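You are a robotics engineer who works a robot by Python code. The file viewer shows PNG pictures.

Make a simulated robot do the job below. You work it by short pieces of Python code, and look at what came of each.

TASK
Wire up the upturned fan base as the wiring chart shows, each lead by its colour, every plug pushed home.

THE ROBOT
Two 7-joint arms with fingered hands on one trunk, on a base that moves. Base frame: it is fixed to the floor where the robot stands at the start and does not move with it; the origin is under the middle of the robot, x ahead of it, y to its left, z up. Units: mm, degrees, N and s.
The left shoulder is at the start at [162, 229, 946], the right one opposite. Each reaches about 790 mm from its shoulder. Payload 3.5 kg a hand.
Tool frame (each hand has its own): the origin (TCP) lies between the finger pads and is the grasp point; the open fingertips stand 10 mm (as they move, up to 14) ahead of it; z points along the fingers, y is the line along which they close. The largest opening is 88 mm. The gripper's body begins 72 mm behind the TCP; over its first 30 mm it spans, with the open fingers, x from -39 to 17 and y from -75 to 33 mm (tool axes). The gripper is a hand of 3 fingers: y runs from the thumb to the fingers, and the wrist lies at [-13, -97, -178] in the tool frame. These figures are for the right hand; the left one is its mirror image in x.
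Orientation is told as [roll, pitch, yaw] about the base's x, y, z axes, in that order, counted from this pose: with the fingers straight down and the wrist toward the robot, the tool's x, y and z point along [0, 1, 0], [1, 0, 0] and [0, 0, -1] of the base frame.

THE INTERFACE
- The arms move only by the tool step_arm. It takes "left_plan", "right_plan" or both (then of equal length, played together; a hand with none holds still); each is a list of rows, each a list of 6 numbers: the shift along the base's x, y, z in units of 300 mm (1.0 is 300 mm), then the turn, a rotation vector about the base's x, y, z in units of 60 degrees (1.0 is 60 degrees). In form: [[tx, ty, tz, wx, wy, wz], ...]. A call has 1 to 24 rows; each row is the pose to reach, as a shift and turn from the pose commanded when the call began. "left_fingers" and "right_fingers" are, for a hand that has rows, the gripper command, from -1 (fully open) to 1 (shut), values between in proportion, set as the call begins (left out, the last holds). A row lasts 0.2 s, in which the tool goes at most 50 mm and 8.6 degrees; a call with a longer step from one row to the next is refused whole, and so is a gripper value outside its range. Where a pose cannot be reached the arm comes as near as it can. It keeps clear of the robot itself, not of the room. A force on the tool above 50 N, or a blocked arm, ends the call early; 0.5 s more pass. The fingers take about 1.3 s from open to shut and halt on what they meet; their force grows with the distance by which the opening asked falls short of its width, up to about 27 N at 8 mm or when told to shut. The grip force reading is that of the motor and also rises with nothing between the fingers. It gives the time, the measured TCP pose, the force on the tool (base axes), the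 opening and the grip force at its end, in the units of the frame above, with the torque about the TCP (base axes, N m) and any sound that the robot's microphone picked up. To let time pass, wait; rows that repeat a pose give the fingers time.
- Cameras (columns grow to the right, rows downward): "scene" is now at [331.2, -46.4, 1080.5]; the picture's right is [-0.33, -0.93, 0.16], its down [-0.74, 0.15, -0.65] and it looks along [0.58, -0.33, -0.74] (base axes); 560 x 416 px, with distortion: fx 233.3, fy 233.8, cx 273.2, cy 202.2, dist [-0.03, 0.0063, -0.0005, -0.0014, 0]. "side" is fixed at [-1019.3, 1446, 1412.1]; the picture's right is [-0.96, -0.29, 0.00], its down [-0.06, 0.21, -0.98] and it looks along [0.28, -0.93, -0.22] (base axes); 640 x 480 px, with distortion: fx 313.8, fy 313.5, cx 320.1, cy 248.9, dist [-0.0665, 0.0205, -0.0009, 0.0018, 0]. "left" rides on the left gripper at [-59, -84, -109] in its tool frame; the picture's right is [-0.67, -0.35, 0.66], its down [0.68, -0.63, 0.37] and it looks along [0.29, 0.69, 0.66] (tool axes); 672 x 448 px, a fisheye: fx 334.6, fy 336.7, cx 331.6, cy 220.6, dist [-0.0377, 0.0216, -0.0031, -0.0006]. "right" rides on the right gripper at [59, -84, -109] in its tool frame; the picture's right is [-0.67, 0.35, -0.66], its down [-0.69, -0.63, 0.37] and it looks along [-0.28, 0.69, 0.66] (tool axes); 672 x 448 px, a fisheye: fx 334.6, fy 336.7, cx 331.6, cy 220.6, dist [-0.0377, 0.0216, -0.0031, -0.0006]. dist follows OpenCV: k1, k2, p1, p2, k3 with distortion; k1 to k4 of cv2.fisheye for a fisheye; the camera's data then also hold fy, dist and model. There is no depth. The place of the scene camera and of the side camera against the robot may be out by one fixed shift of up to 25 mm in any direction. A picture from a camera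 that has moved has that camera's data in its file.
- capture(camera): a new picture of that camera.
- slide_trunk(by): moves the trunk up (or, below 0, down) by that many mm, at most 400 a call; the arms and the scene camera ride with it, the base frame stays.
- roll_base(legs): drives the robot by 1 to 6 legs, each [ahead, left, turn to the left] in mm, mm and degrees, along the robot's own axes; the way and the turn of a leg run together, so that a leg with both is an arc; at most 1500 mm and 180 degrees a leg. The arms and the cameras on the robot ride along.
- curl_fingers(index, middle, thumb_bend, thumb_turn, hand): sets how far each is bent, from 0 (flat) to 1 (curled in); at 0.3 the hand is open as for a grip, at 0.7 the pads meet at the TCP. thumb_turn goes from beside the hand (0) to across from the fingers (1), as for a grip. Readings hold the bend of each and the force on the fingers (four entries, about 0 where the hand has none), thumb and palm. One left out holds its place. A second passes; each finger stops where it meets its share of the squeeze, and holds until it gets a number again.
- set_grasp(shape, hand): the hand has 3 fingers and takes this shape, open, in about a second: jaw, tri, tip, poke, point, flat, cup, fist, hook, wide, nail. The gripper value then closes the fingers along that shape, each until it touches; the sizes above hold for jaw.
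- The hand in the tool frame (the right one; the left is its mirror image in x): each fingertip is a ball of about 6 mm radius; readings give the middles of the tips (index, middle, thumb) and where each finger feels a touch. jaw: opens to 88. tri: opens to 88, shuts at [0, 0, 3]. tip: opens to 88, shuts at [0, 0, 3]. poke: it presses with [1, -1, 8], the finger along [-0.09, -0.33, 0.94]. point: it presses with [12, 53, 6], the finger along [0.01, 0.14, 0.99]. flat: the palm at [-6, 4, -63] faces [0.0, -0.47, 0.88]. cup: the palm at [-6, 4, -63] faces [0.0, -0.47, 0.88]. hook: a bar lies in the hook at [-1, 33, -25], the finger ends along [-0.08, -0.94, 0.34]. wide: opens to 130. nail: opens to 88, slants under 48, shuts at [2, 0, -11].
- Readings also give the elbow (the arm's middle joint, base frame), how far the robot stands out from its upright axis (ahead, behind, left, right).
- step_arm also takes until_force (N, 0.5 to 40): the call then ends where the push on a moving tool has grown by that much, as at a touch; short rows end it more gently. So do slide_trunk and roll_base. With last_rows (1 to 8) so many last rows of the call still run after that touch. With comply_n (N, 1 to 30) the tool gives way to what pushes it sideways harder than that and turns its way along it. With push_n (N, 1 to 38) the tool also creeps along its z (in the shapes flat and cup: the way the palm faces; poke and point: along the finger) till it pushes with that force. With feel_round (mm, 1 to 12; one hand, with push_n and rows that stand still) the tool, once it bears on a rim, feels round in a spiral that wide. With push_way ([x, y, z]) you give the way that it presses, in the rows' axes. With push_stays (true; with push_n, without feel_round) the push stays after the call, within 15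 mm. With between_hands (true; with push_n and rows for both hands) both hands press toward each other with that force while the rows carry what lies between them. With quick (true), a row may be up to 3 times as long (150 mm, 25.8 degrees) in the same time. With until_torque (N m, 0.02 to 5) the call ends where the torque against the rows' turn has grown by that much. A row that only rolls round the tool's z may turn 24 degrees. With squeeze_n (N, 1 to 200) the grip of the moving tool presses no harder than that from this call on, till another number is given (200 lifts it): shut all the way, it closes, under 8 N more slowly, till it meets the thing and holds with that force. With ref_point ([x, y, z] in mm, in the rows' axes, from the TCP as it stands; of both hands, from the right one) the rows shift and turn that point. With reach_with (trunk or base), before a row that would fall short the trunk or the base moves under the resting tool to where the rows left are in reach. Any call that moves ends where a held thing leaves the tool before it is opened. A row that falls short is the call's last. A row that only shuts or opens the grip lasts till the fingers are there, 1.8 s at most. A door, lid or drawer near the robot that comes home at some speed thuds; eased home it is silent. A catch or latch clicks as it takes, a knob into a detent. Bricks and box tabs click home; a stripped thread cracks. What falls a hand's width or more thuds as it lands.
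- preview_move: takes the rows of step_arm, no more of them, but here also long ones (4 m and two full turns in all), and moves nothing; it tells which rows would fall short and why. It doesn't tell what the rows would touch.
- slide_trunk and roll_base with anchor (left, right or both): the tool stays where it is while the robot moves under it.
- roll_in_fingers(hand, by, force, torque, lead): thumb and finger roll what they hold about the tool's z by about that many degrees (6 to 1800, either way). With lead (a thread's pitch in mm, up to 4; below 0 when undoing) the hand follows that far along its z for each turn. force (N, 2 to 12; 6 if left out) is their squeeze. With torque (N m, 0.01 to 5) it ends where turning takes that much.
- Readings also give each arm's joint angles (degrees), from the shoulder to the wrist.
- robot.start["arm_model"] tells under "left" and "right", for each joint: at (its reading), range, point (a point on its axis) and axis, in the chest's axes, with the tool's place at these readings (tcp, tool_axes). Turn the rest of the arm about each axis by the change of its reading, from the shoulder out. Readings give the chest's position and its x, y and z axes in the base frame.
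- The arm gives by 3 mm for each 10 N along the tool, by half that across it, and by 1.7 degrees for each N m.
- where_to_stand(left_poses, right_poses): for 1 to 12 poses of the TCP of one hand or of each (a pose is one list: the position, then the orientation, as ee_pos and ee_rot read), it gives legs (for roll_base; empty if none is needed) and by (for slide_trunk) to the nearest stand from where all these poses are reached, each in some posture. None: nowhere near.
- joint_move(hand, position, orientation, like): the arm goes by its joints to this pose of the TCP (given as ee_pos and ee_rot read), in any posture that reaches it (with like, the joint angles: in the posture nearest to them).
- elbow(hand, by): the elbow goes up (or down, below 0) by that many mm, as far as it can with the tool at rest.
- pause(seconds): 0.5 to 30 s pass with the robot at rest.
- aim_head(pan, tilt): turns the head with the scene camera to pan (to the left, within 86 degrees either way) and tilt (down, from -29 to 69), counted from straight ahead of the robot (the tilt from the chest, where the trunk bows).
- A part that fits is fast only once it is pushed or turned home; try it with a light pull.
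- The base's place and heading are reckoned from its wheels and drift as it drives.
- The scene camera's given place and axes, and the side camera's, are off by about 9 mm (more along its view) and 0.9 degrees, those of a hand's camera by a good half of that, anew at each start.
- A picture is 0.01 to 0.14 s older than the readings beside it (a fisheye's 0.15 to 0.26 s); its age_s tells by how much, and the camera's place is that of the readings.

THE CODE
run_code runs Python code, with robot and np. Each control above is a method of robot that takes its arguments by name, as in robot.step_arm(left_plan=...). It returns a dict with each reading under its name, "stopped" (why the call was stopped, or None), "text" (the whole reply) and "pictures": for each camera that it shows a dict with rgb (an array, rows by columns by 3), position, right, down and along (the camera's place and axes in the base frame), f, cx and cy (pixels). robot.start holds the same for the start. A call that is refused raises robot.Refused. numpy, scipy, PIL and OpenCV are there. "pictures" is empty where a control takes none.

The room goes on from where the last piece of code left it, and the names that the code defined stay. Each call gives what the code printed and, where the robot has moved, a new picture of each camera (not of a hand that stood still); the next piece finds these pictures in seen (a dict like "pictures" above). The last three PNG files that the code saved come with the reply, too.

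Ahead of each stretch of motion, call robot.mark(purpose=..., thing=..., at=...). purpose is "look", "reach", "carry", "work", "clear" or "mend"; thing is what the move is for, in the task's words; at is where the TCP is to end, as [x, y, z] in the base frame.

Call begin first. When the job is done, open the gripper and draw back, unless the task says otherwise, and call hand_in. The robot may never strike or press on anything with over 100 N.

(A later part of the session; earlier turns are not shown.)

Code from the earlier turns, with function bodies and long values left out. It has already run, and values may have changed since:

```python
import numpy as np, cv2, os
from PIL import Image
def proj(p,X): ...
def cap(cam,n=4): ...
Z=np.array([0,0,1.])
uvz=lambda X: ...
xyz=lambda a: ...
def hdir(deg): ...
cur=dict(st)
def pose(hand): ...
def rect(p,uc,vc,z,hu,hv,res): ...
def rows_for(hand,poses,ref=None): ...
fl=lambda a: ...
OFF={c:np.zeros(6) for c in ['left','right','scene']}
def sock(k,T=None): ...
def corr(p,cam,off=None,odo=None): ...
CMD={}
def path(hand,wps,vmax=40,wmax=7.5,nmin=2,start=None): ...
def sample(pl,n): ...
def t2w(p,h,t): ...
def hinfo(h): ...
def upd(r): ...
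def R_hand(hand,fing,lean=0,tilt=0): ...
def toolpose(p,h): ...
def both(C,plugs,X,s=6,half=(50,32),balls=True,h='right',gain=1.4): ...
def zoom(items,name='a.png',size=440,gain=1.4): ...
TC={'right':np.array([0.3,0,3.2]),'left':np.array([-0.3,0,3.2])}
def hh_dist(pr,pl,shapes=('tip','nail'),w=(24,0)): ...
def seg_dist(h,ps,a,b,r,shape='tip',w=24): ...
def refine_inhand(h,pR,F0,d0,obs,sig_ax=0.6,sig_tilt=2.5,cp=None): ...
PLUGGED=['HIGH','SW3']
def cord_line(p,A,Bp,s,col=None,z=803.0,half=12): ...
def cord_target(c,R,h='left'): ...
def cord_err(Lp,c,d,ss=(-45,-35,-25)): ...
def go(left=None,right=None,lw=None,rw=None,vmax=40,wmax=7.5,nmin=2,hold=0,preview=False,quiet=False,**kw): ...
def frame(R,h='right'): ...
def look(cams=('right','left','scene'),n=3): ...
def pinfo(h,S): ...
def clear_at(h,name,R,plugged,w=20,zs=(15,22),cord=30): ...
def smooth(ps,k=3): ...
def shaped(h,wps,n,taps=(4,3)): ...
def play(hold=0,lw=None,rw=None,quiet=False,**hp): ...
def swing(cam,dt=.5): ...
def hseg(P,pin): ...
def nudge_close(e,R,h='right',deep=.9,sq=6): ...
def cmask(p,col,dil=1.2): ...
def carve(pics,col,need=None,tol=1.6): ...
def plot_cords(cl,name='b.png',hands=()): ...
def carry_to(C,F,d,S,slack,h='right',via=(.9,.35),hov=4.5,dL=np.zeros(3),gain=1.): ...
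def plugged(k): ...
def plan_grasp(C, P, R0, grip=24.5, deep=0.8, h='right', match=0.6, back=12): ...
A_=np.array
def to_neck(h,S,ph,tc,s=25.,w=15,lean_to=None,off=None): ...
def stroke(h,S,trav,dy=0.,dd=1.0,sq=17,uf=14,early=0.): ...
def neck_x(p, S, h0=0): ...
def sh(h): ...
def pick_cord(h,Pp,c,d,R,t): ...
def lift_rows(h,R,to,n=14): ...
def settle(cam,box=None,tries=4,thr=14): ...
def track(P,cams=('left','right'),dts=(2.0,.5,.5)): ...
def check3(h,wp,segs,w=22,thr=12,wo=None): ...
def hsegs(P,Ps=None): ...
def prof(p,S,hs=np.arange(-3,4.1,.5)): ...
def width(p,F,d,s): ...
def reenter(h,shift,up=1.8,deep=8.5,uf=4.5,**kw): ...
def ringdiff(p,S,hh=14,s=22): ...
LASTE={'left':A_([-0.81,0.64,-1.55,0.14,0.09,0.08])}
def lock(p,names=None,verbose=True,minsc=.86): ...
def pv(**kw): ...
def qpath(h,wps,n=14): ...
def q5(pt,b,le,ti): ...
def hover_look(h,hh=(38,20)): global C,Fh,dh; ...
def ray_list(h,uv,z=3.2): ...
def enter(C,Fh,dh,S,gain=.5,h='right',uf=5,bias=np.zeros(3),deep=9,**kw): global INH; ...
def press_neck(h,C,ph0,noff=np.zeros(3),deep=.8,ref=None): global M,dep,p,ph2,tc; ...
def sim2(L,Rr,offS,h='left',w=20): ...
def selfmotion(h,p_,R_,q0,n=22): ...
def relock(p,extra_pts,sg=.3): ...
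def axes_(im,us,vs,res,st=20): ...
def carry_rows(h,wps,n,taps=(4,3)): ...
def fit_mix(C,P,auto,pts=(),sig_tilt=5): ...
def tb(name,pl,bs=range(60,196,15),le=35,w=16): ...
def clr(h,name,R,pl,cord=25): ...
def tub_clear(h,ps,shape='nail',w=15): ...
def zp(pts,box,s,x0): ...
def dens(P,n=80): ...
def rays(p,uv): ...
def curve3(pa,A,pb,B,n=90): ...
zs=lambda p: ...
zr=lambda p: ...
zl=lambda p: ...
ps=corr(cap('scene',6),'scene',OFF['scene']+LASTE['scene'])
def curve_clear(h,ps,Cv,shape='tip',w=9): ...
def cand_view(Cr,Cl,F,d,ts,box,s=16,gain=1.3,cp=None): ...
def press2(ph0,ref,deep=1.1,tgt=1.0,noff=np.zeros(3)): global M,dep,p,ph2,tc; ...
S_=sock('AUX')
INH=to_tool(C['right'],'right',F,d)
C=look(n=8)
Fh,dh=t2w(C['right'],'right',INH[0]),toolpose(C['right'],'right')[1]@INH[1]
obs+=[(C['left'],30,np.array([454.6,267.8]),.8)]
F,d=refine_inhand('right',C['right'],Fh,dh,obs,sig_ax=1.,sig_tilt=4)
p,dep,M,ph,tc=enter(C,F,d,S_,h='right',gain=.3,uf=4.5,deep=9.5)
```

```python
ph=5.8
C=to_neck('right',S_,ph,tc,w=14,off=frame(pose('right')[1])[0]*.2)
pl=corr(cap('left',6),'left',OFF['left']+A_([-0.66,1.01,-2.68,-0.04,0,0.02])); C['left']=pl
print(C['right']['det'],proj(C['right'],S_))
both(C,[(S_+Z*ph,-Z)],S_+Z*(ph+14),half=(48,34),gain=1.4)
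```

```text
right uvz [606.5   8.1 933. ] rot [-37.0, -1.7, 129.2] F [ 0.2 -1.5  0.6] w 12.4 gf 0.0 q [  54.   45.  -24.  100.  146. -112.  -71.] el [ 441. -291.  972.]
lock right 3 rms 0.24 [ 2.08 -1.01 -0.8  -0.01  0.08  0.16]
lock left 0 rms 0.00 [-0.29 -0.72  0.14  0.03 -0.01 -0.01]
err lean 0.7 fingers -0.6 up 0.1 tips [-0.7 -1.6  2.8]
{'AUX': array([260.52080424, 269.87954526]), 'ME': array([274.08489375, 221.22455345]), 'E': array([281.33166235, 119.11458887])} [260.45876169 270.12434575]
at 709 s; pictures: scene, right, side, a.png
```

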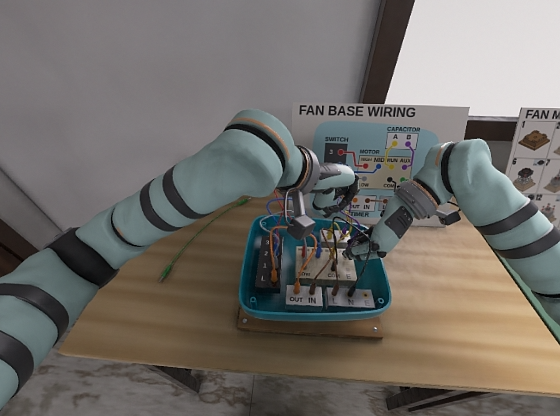

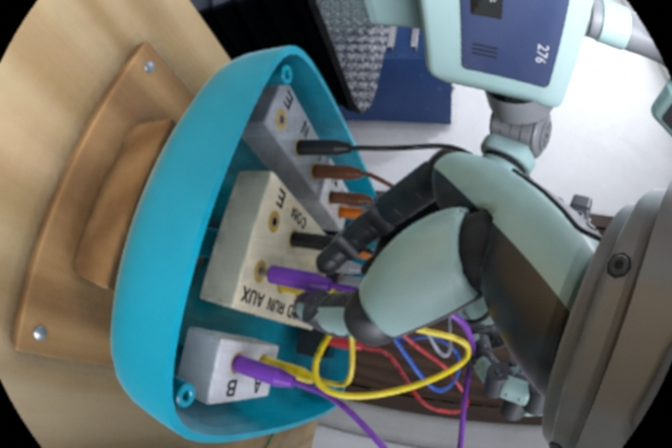

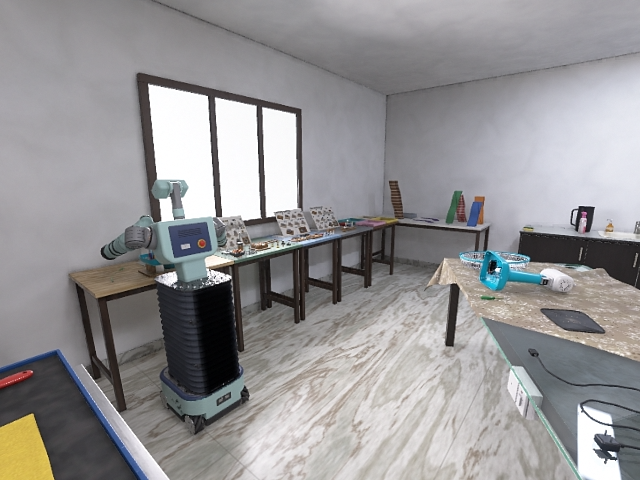

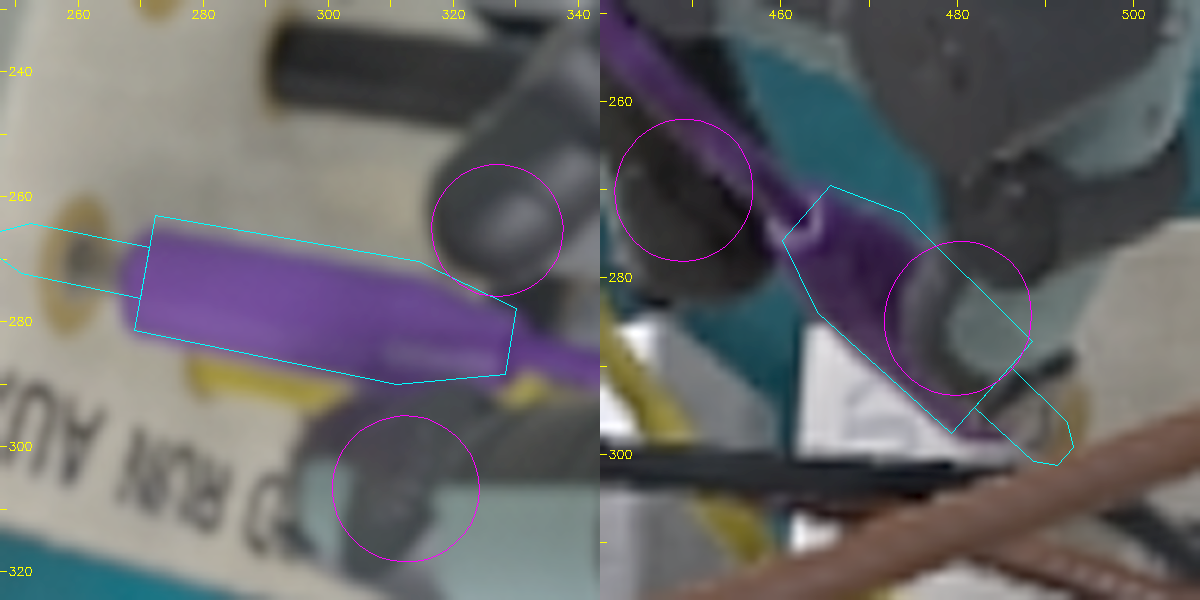

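```python
r=upd(robot.step_arm(right_plan=[[0]*6]*2,right_fingers=1,squeeze_n=6)); hinfo('right')
p,dep,M,ph2,tc=pinfo('right',S_)
def perp():
    R=pose('right')[1]; hl,y=frame(R); n=R.T@hl; t=A_(cur['right_fingertips']); tcx=cur['right_touch']
    return [round(float((A_(tcx[i])-t[i])@n),1) for i in (0,2) if tcx[i] is not None]
print('perp',perp())
C['right']=p; C['left']=corr(cap('left',6),'left',OFF['left']+A_([-0.66,1.01,-2.68,-0.04,0,0.02]))
both(C,[(S_+Z*ph,-Z)],S_+Z*(ph+14),half=(48,34),gain=1.4)
```

```text
{'grip_width': 3.0, 'grip_force': 6.1, 'finger forces': [5.8, 0.1, 0.0, 0.0, 5.8, 0.0], 'fingertips': [[1.0, 6.8, 4.6], [-6.8, -3.3, -43.2], [-0.4, -9.1, 1.5]], 'touch': [[2.1, 3.2, 3.0], None, [0.4, -5.6, 2.2]]}
   depth 1.4 ph 6.1 TC deep 0.6 y 0.5 | tips deep 0.5 y -0.6 z 30.9 dz 2.9 | F deep 0.2 y -0.0 | M deep 30 y -6
perp [1.8, 0.2]
at 711 s; pictures: scene, right, side, a.png
```

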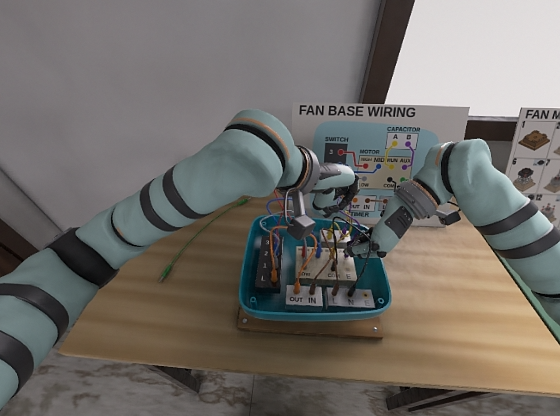

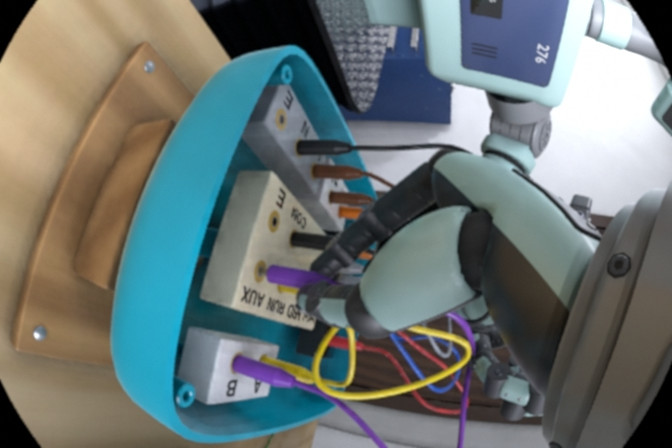

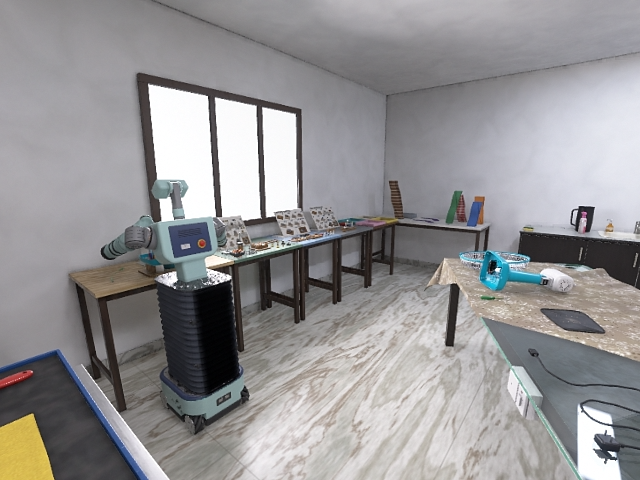

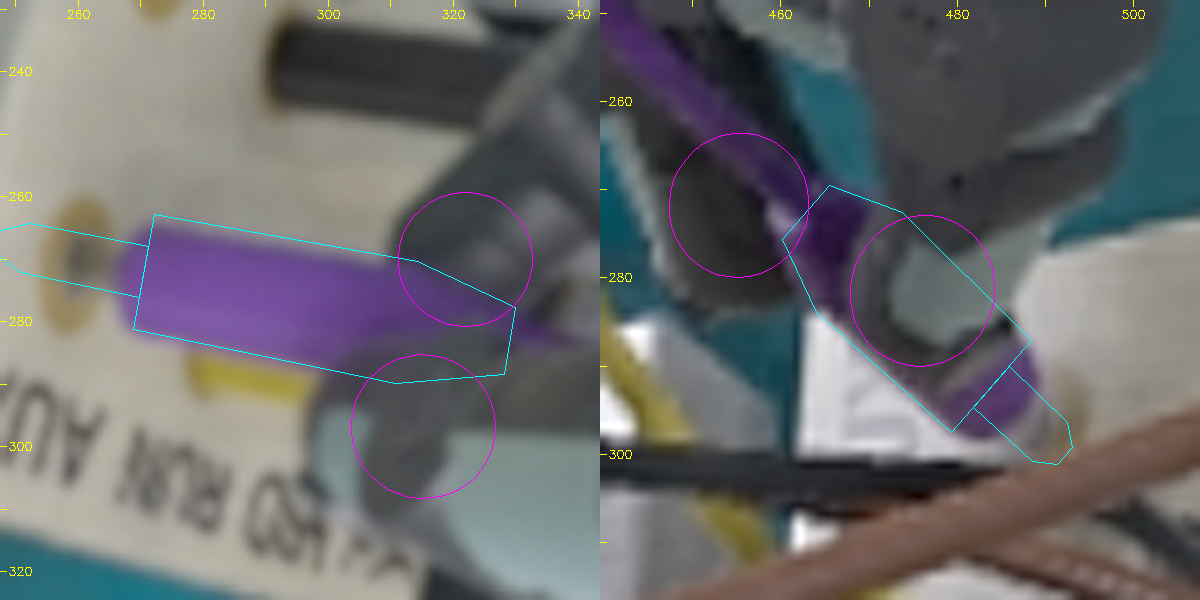

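```python
p,dep,M,ph2,tc=stroke('right',S_,ph+7,dy=0,dd=.5,early=-.3,sq=17,uf=13)
prof(p,S_,np.arange(-1.5,2.6,.5)); prof(p,sock('B'),np.arange(-1.5,2.6,.5))
zoom([(p,S_+Z*15,50,[(S_,-Z)]),(p,S_+Z*3,22,[])],size=600)
```

```text
[606.4   6.  924.9] F [-0.5  0.5  8.1] [17.9, 0.0, 0.0, 0.0, 18.1, 0.0] [[0.1, 2.5, 2.6], None, [-0.5, -4.7, 2.0]] 711.7
lock right 2 rms 0.02 [ 1.04 -1.1  -0.5  -0.    0.06  0.09]
   depth 10.5 ph 0.2 TC deep 0.9 y 2.8 | tips deep 1.9 y 1.3 z 23.3 dz 4.9 | F deep 0.2 y 0.7 | M deep 12 y -1
[(-1.5, (142, 134, 123)), (-1.0, (132, 120, 110)), (-0.5, (109, 94, 93)), (0.0, (85, 65, 81)), (0.5, (70, 45, 83)), (1.0, (69, 39, 95)), (1.5, (72, 40, 105)), (2.0, (76, 41, 112)), (2.5, (78, 43, 116))]
[(-1.5, (155, 153, 160)), (-1.0, (140, 134, 138)), (-0.5, (113, 102, 110)), (0.0, (85, 67, 89)), (0.5, (71, 45, 89)), (1.0, (70, 40, 100)), (1.5, (75, 42, 112)), (2.0, (79, 45, 119)), (2.5, (82, 47, 124))]
box (253, 231) scale 6.0 at x 0
box (257, 255) scale 13.64 at x 600
at 712 s; pictures: scene, right, side, a.png
```

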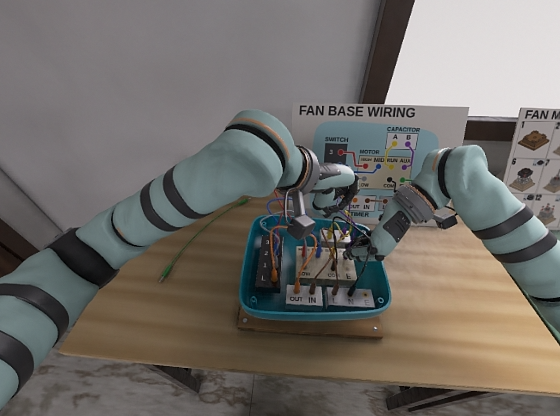

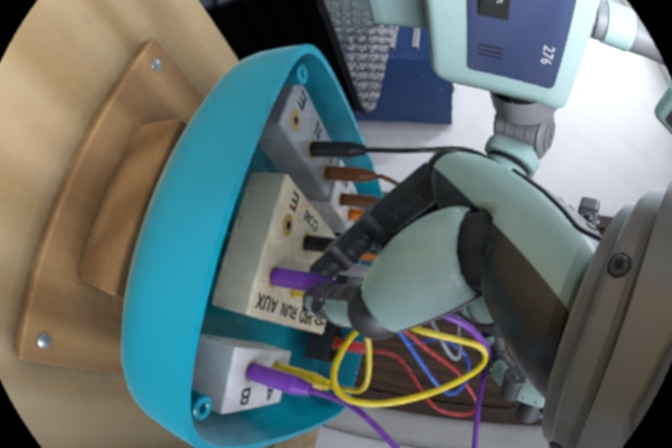

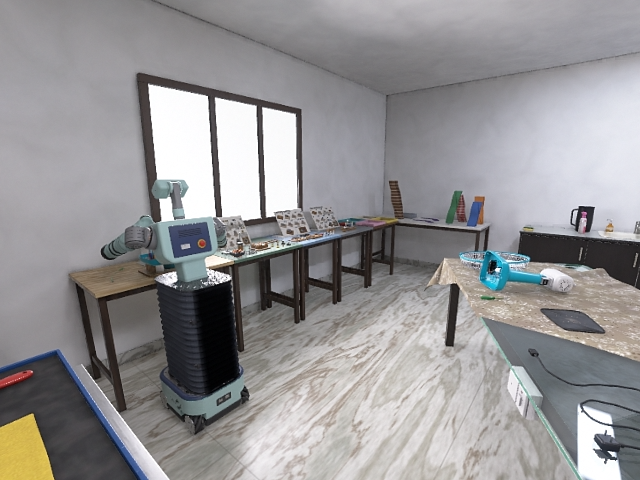

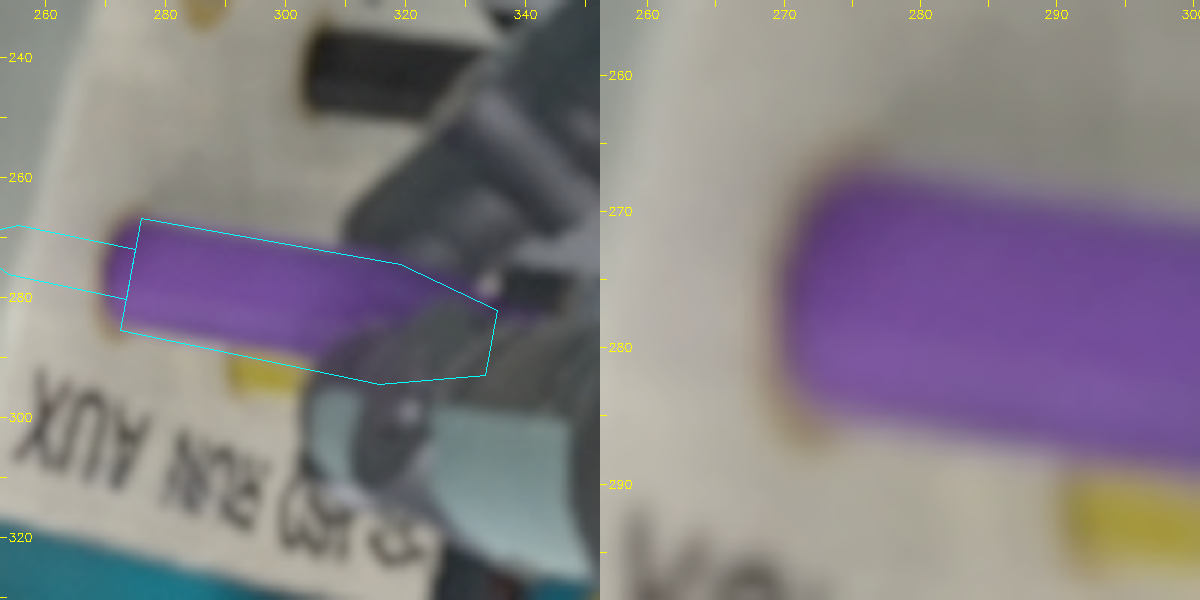

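```python
p,dep,M,ph2,tc=stroke('right',S_,3.2,dy=-.5,dd=0,early=0,sq=20,uf=4.5)
prof(p,S_,np.arange(-1.5,2.6,.5)); print(cur['right_force'])
```

```text
stopped in row 3 (right hand): the force [607.3   7.4 925.3] F [1.  1.6 4.3] [19.8, 0.1, 0.0, 0.0, 20.2, 0.0] [[0.8, 3.3, 2.9], None, [-1.3, -6.7, 2.5]] 712.9
lock right 2 rms 0.02 [ 1.62 -0.74 -0.22 -0.01  0.07  0.08]
   depth 9.7 ph 0.1 TC deep 1.0 y 2.0 | tips deep 1.3 y 0.4 z 23.8 dz 1.8 | F deep 1.9 y -0.2 | M deep 45 y -79
[(-1.5, (140, 131, 122)), (-1.0, (128, 116, 110)), (-0.5, (105, 90, 95)), (0.0, (82, 61, 85)), (0.5, (69, 42, 86)), (1.0, (67, 37, 94)), (1.5, (69, 37, 102)), (2.0, (72, 38, 107)), (2.5, (75, 40, 110))]
[1.6, 1.1, 4.3]
at 713 s; pictures: scene, side
```

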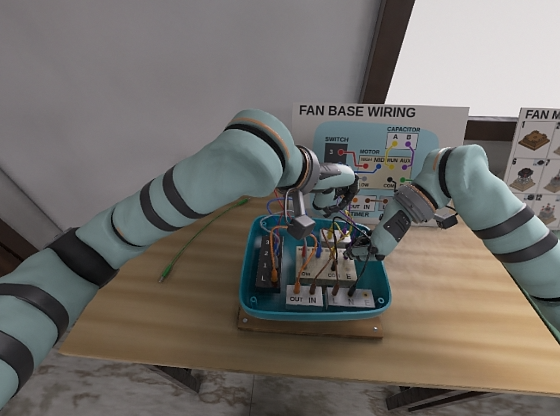

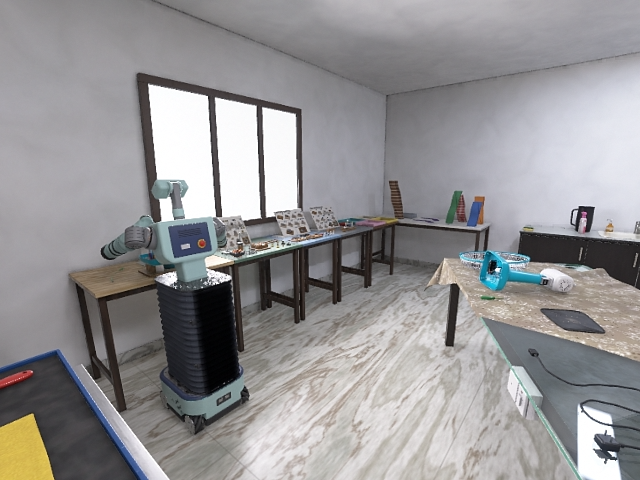

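```python
plugged('AUX')
psc=corr(cap('scene',8),'scene',OFF['scene']+A_([1.0,.65,.3,-.04,.09,.03]))
ims=[]
for q in (psc,ps):
    im,us,vs=rect(q,715,330,803,170,130,.4); ims.append(axes_(np.clip(im*1.3,0,255).astype(np.uint8).copy(),us,vs,.4))
Image.fromarray(np.hstack(ims)).save('a.png')
```

```text
at 713 s; pictures: a.png
```

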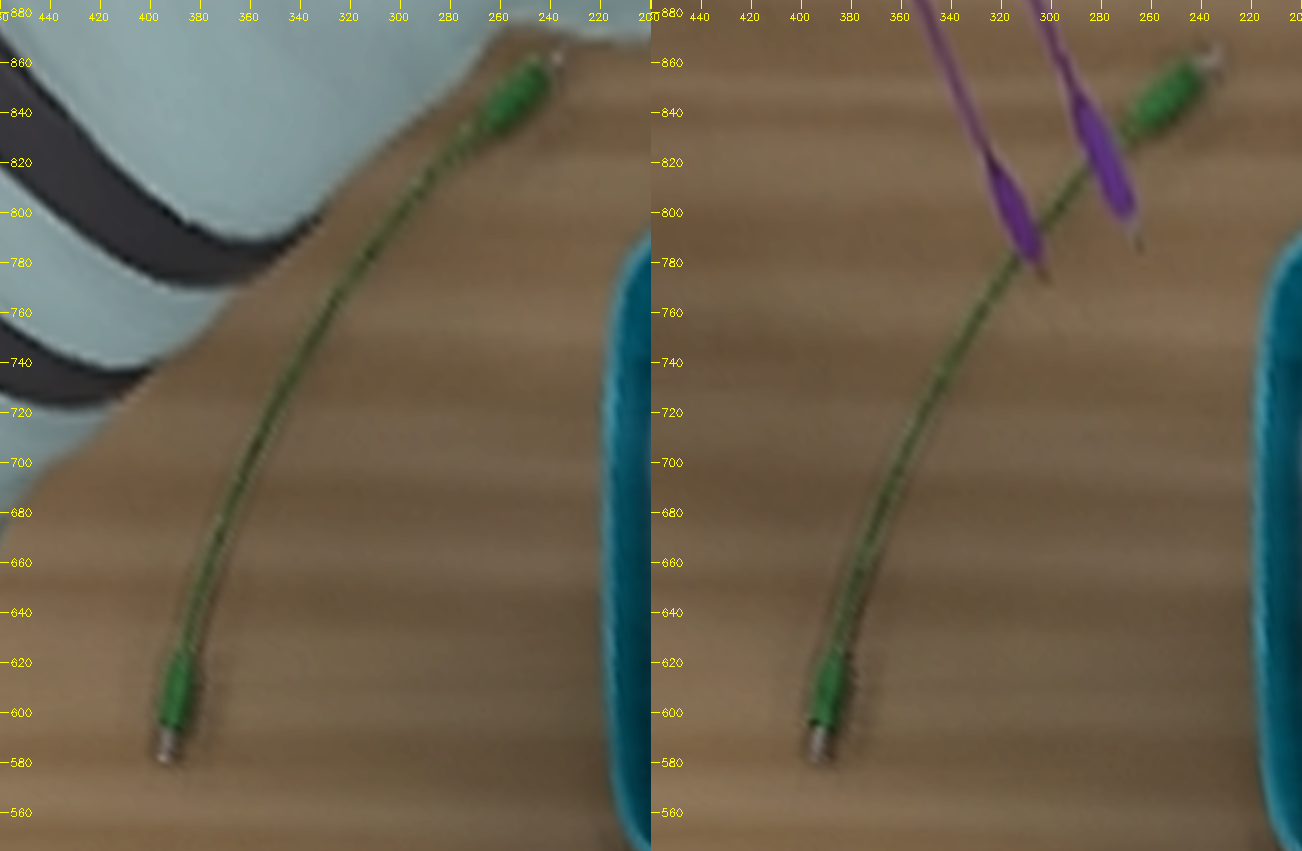

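```python
CMD.pop('right',None)
pL,RL=CMD.get('left') or pose('left'); pR,RR=pose('right'); hl,y=frame(RR)
RW=R_hand('right',145,34); pW=xyz([556,-98,985])
wL1=[(pL+Z*30,RL),(pL+Z*80+xyz([4,12,0]),R_hand('left',-58,0,14))]
rowsL=[(pL,RL)]*2+sample(path('left',wL1,vmax=18),7)
wR1=[(pR+Z*10+hl*1,RR),(pR+Z*22+hl*24,RR),(pW,RW)]
rowsR=[(pR,RR)]*2+sample(path('right',wR1),10)
ll=rowsL+[rowsL[-1]]*(len(rowsR)-len(rowsL))
print(min(hh_dist(a,b,('tip','nail'),(17,20)) for a,b in zip(rowsR,ll)))
t_=robot.preview_move(left_plan=rows_for('left',ll,(pL,RL)),right_plan=rows_for('right',rowsR,(pR,RR)))['text'].split('\n')[0]; print(t_); assert 'every row' in t_
robot.mark(purpose='clear',thing='purple lead',at=fl(pW))
r=play(left=rowsL,right=rowsR,lw=20,rw=16,squeeze_n=6)
C=look(n=3)
```

```text
(np.float64(26.9), 'wrist', 'ix0')
every row is in reach
left 12 max step 14 mm 1.0 deg
right 12 max step 16 mm 1.3 deg
left uvz [ 638.7   47.4 1080.6] rot [0.0, -14.3, -81.3] F [ 0.1 -0.2 -0.3] w 21.2 gf 0.1 q [ 84.  32. -36. 106.  93. -92.  50.] el [ 526.  408. 1069.]
right uvz [555.  -98.5 982.9] rot [-33.5, 0.2, 122.0] F [-0.3 -0.4 -0.6] w 17.3 gf 0.0 q [  43.   67.  -11.  114.  159. -111.  -67.] el [ 371. -378. 1021.]
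lock right 2 rms 0.13 [ 2.81 -1.88  2.01  0.09  0.13  0.07]
lock left 1 rms 0.02 [ 0.81  0.1  -1.   -0.01  0.05  0.  ]
lock scene 2 rms 0.13 [1.18 1.23 2.02 0.02 0.23 0.23]
at 717 s; pictures: scene, right, left, side
```

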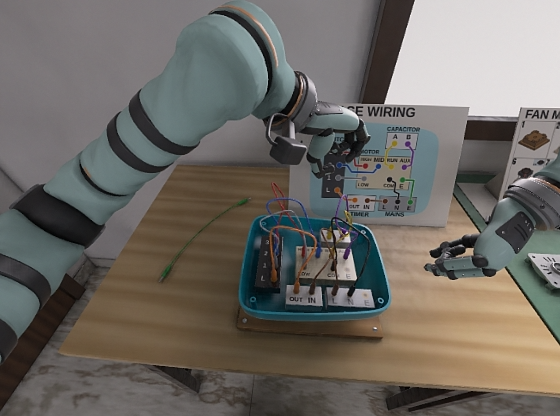

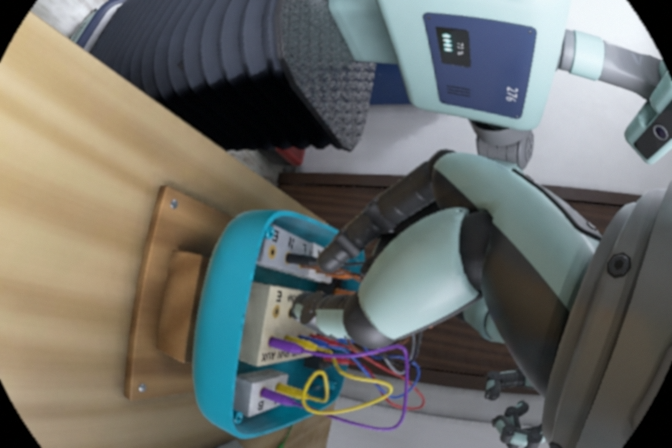

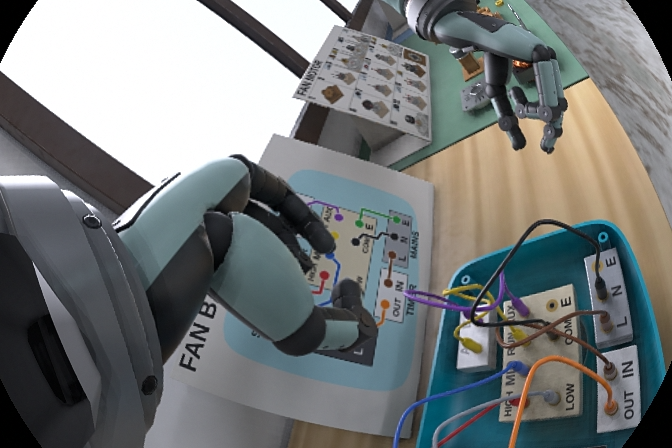

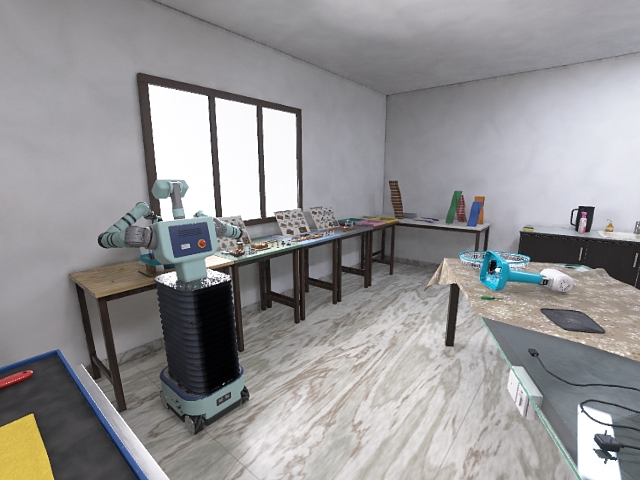

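```python
pn=corr(cap('scene',8),'scene',OFF['scene']+A_([1.0,.65,.3,-.04,.09,.03]))
print(uvz(pn['raw']['position']),uvz(ps['raw']['position']))
def shift(a,b,box):
    x0,y0,x1,y1=box; g=lambda p:cv2.resize(cv2.cvtColor(p['rgb'],cv2.COLOR_RGB2GRAY).astype(np.float32)[y0:y1,x0:x1],None,fx=4,fy=4,interpolation=cv2.INTER_CUBIC)
    w=np.eye(2,3,dtype=np.float32); cc,w=cv2.findTransformECC(g(a),g(b),w,cv2.MOTION_TRANSLATION,(3,100,1e-6),None,5); return (w[:,2]/4).round(2),round(cc,3)
for nm,b in (('tub near-left',(236,290,262,320)),('tub near-right',(368,295,394,322)),('OUT IN',(286,294,322,308)),('L N E',(326,297,376,308)),('board screw',(370,322,388,340)),('switch',(256,275,280,292)),('chart',(395,150,470,225)),('table corner',(50,340,90,365)),('green',(155,255,180,285))):
    try: print(nm,shift(ps,pn,b))
    except Exception as ex: print(nm,'fail')
zoom([(ps,A_([345.,280]),42,[]),(pn,A_([345.,280]),42,[])],size=800,gain=1.2)
print({k:proj(pn,sock(k)).round(1) for k in ('ME','E')},C['scene']['det'])
```

```text
[ 352.45903682  118.64871412 1289.2       ] [ 352.68485057  119.3963826  1288.6       ]
tub near-left (array([-0.27,  0.11], dtype=float32), 0.975)
tub near-right (array([-0.46,  0.09], dtype=float32), 0.989)
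OUT IN (array([-0.37,  0.14], dtype=float32), 0.974)
L N E (array([-0.45,  0.13], dtype=float32), 0.994)
board screw (array([-0.36,  0.11], dtype=float32), 0.979)
switch (array([-0.35,  0.09], dtype=float32), 0.953)
chart (array([-0.3 ,  0.14], dtype=float32), 0.979)
table corner (array([-0.17,  0.04], dtype=float32), 0.91)
green (array([0.03, 0.13], dtype=float32), 0.963)
box (303, 238) scale 9.52 at x 0
box (303, 238) scale 9.52 at x 800
{'ME': array([346.7, 269.3]), 'E': array([364.7, 294.7])} {'ME': array([346.30232828, 269.13116367]), 'E': array([364.85448345, 294.71458906])}
at 717 s; pictures: a.png
```

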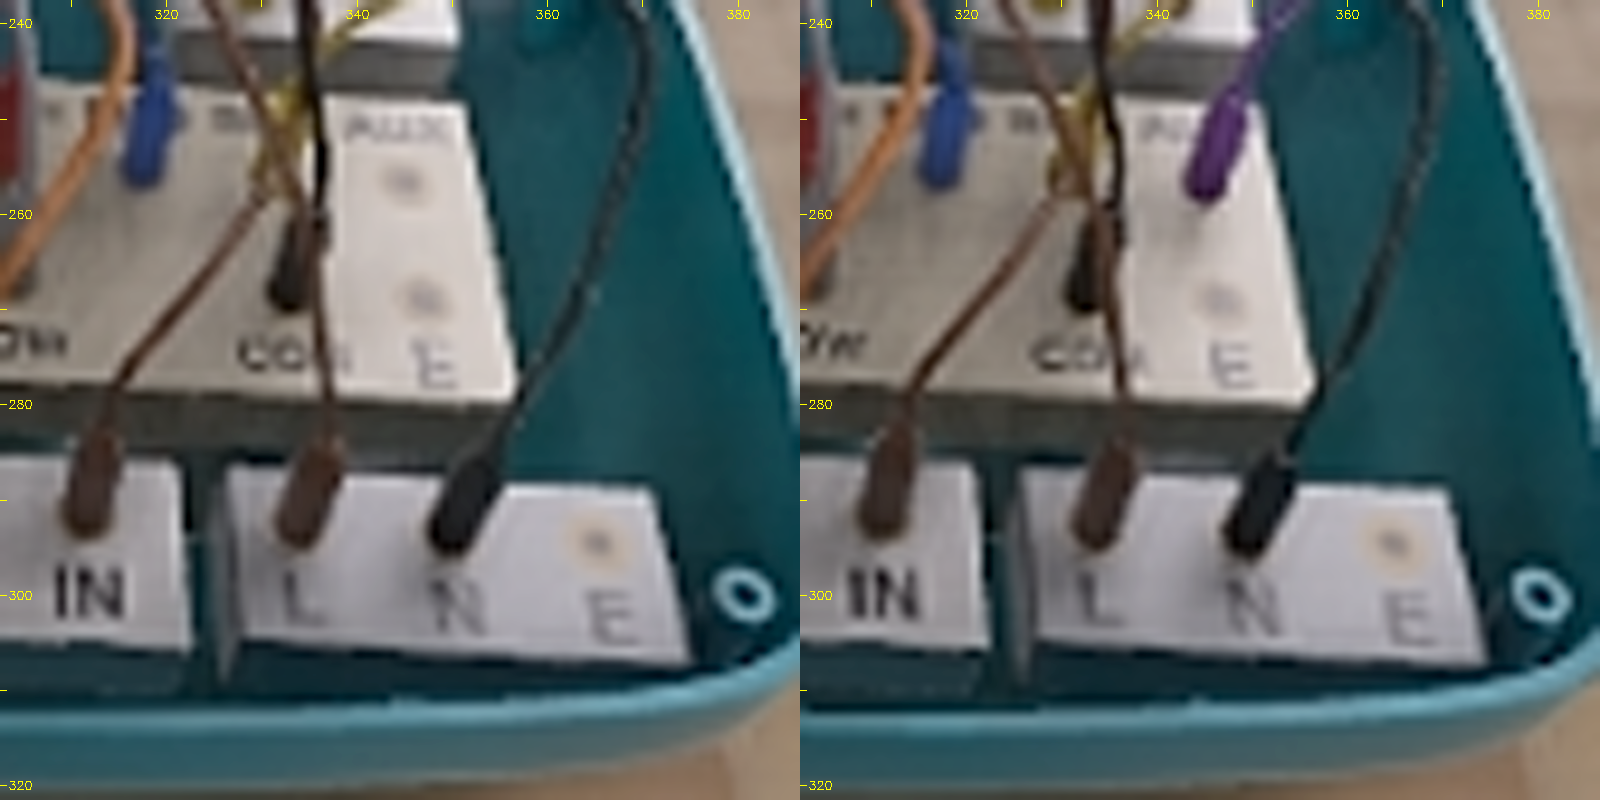

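```python
LASTE['scene']=A_([1.0,.65,.3,-.04,.09,.03]); LASTE['right']=A_([.8,-1.0,.6,.04,.03,0])
dC=hdir(-27.5); c,_,t=cord_line(pn,xyz([712,353.5,803]),xyz([712,353.5,803])+dC*100,0); print(uvz(c),t)
RP=R_hand('left',-110); hov=cord_target(c,RP)+Z*24
wL=[(xyz([680,240,1078]),R_hand('left',-85,0,6)),(xyz([710,345,960]),RP),(hov,RP)]
t_=pv(left=wL+[(hov-Z*28,RP)]); print(t_); assert 'every row' in t_
robot.mark(purpose='reach',thing='green lead',at=fl(cord_target(c,RP)))
r=go(left=wL,lw=15,hold=3,vmax=38)
pl=corr(cap('left',4),'left'); print(cord_err(pl,c,dC,(-45,-35,-25,-15)))
im,us,vs=rect(pl,690,350,803,120,100,.3); im=axes_(np.clip(im*1.3,0,255).astype(np.uint8).copy(),us,vs,.3)
q=uvz(c); cv2.drawMarker(im,(int((vs[0]-q[1])/.3),int((us[0]-q[0])/.3)),(0,255,255)); Image.fromarray(im).save('a.png')
```

```text
[712.6107095  354.67316203 803.        ] 1.3
every row is in reach
left uvz [715.3 358.3 819.4] rot [-0.5, -0.1, -133.5] F [-0.2 -0.1 -0.4] w 15.2 gf 0.1 q [  62.   36.  -19.   53.  129. -131.  -47.] el [475. 468. 980.]
[np.float64(-1.8), np.float64(-0.1), np.float64(1.0), np.float64(1.9)]
at 721 s; pictures: scene, left, side, a.png
```

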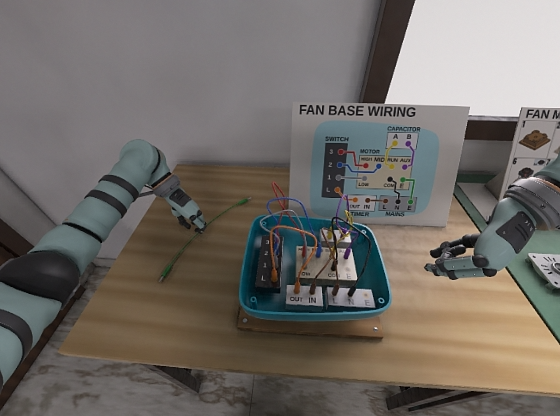

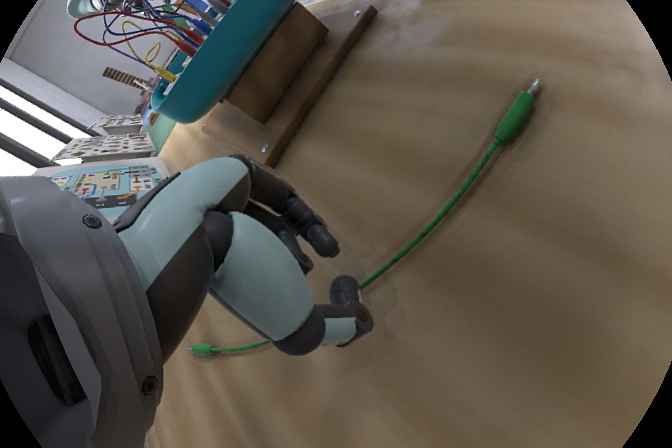

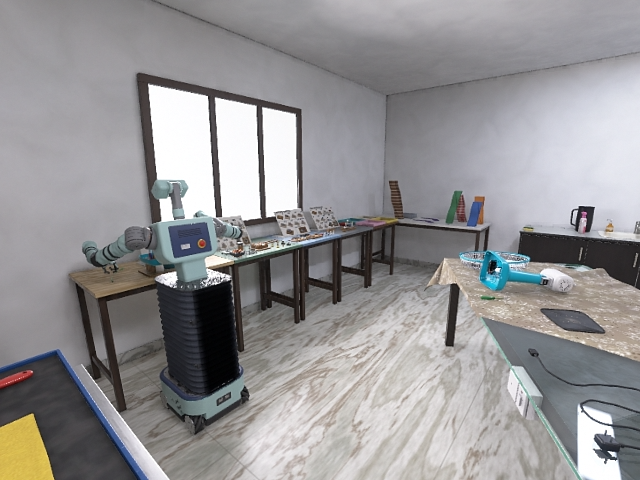

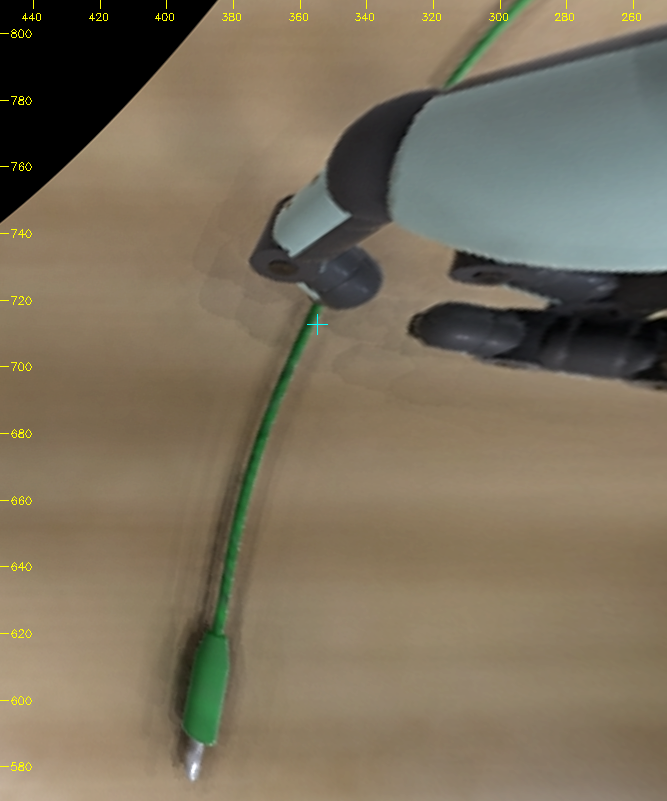

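```python
ok=pick_cord('left',pl,c,dC,RP,2.6)
r=upd(robot.pause(seconds=.5)); hinfo('left')
pl=corr(cap('left',3),'left'); zoom([(pl,A_([340.,280]),70,[])],size=700)
```

```text
lat [-0.8 -1.5  0. ]
STOPPED: stopped in row 9 (left hand): the force on the tool changed by as much as was asked; the commanded pose now lies on the row's line, as far along as the tool got
left uvz [715.6 356.7 794.5] rot [-0.5, -0.1, -133.5] F [-0.3  0.2  0.7] w 15.3 gf 0.0 q [  61.   34.  -18.   50.  125. -128.  -51.] el [472. 461. 973.]
{'grip_width': 0.0, 'grip_force': 5.1, 'finger forces': [0.2, 0.0, 0.1, 0.0, 2.6, 0.0], 'fingertips': [[-2.6, 2.8, -10.4], [7.0, -2.5, -42.6], [-1.1, -7.0, -10.6]], 'touch': [None, None, [0.7, -2.5, -4.0]]}
[715.38659957 355.70025745 795.3       ]
{'grip_width': 0.0, 'grip_force': 5.4, 'finger forces': [0.1, 0.1, 0.0, 0.1, 2.7, 0.0], 'fingertips': [[-2.6, 2.8, -10.4], [7.0, -3.2, -47.2], [-1.1, -7.0, -10.6]], 'touch': [None, None, [1.4, -3.0, -3.5]]}
box (270, 210) scale 5.0 at x 0
at 725 s; pictures: scene, left, side, a.png
```

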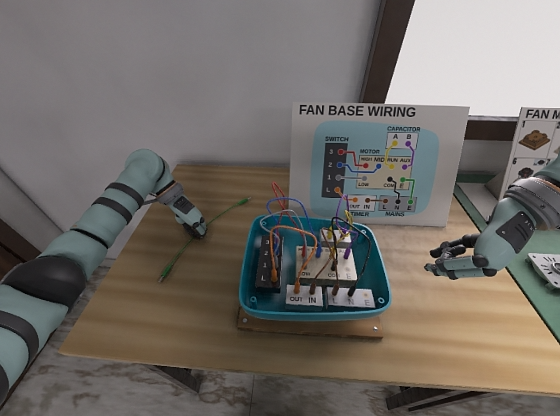

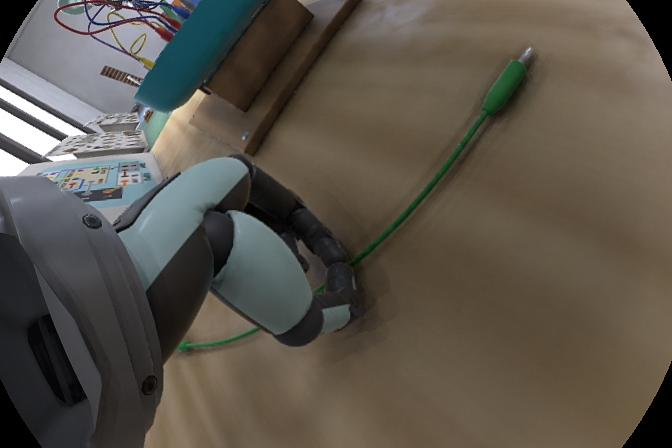

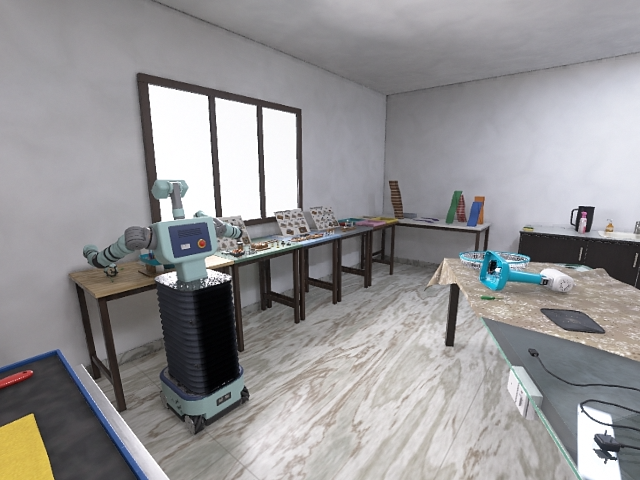

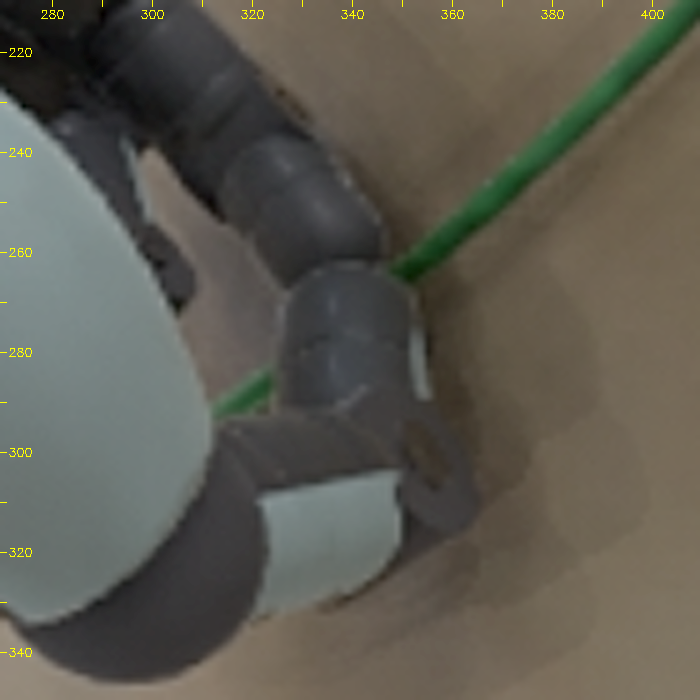

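```python
rows=lift_rows('left',RP,[(xyz([712,354,880]),RP),(xyz([680,340,1020]),R_hand('left',-98,0,6))],11)
t_=robot.preview_move(left_plan=rows_for('left',rows,CMD['left']))['text'].split('\n')[0]; print(t_); assert 'every row' in t_
robot.mark(purpose='carry',thing='green lead to the motor socket E',at=fl(rows[-1][0]))
r=play(left=rows,hold=1); hinfo('left')
```

```text
every row is in reach
left 15 max step 22 mm 2.0 deg
left uvz [ 680.5  340.1 1018.6] rot [0.0, -5.8, -121.1] F [-0.1 -0.   0.3] w 0.0 gf 4.9 q [  69.   54.  -21.   78.  153. -126.  -14.] el [ 462.  532. 1058.]
{'grip_width': 0.0, 'grip_force': 4.9, 'finger forces': [0.0, 0.0, 0.1, 0.0, 0.0, 0.1], 'fingertips': [[-2.6, 2.8, -10.4], [7.0, -2.2, -48.2], [-1.1, -7.0, -10.6]], 'touch': None}
at 729 s; pictures: scene, left, side
```

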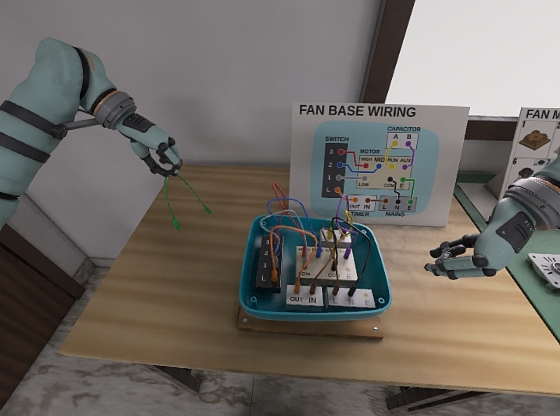

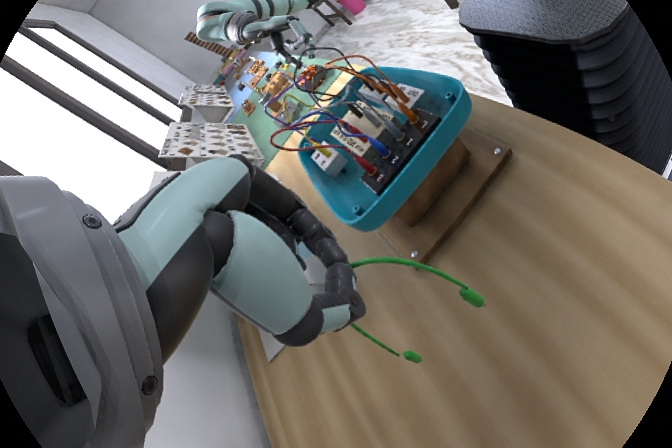

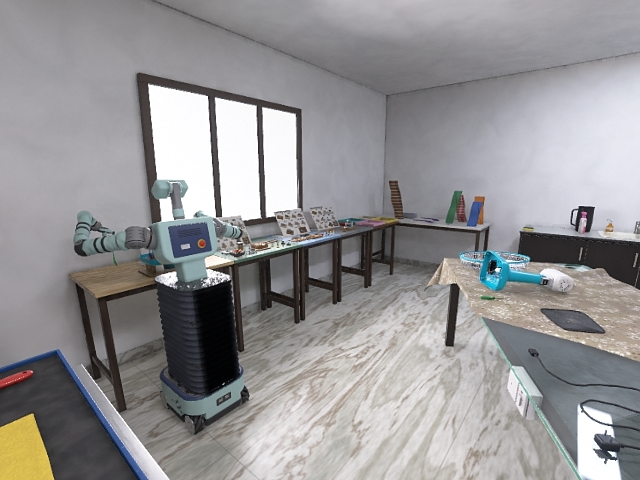

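```python
S_=sock('ME')
for b in (140,150,155,160,165,170): print(b,[clr('right','ME',R_hand('right',b,le),PLUGGED) for le in (32,36)])
spot=xyz([578,-30,955])
for bl in (-100,-85,-70):
    RH=R_hand('left',bl,0,16); offL_=hdir(bl+87)*28-Z*172; offS_=hdir(bl-97)*33-Z*113
    for b in (152,160):
        RI=R_hand('right',b,34); out=[]
        for Fp,sl in ((spot,0),(S_+Z*18,28)):
            pLh=Fp-offL_-Z*sl; a=(Fp+Z*17-RI@TC['right'],RI); Fs=pLh+offS_
            out.append((hh_dist(a,(pLh,RH),('tip','nail'),(18,0))[0].item(),seg_dist('right',a,Fs-Z*14,Fs+Z*80,4.5,'tip',18)[0].item(),uvz(Fs).round().tolist()))
        print(bl,b,out)
RH=R_hand('left',-85,0,16); pHw=spot+Z*172-hdir(2)*28
wps=[(xyz([590,285,1100]),R_hand('left',-90,0,10)),(xyz([490,185,1126]),R_hand('left',-96,0,14)),(xyz([468,80,1127]),R_hand('left',-98,0,16)),(xyz([484,-12,1127]),R_hand('left',-94,0,16)),(pHw,RH)]
rows,ok=carry_rows('left',wps,19); print(len(rows))
for b in (150,155,160):
    RI=R_hand('right',b,34); G=spot+Z*17; print(b,pv(right=[(G+frame(RI)[0]*12,RI),(G,RI),(S_+Z*35,R_hand('right',160,34)),(S_+Z*20,R_hand('right',160,34))])[:120])
```

```text
140 [(2.7, 'Nc', 'ix0'), (1.7, 'Nc', 'ix0')]
150 [(3.6, 'Nc', 'ix0'), (3.1, 'Nc', 'ix0')]
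155 [(3.9, 'Nc', 'ix0'), (3.5, 'Nc', 'ix0')]
160 [(4.0, 'Nc', 'ix0'), (3.8, 'Nc', 'ix0')]
165 [(5.0, 'Nc', 'ix0'), (5.2, 'Nc', 'ix0')]
170 [(5.0, 'AUX', 'th2'), (5.1, 'AUX', 'th2')]
-100 152 [(46.4, 14.3, [519.0, -14.0, 1014.0]), (30.2, 11.9, [522.0, 24.0, 951.0])]
-100 160 [(49.6, 16.5, [519.0, -14.0, 1014.0]), (34.0, 14.1, [522.0, 24.0, 951.0])]
-85 152 [(40.8, 10.8, [517.0, -30.0, 1014.0]), (23.5, 10.8, [520.0, 8.0, 951.0])]
-85 160 [(43.7, 12.6, [517.0, -30.0, 1014.0]), (27.0, 11.5, [520.0, 8.0, 951.0])]
-70 152 [(36.1, 2.2, [519.0, -46.0, 1014.0]), (17.7, 2.2, [522.0, -8.0, 951.0])]
-70 160 [(38.4, 6.6, [519.0, -46.0, 1014.0]), (20.6, 6.6, [522.0, -8.0, 951.0])]
every row is in reach
24
150 every row is in reach
155 every row is in reach
160 every row is in reach
at 731 s; pictures: scene, side
```

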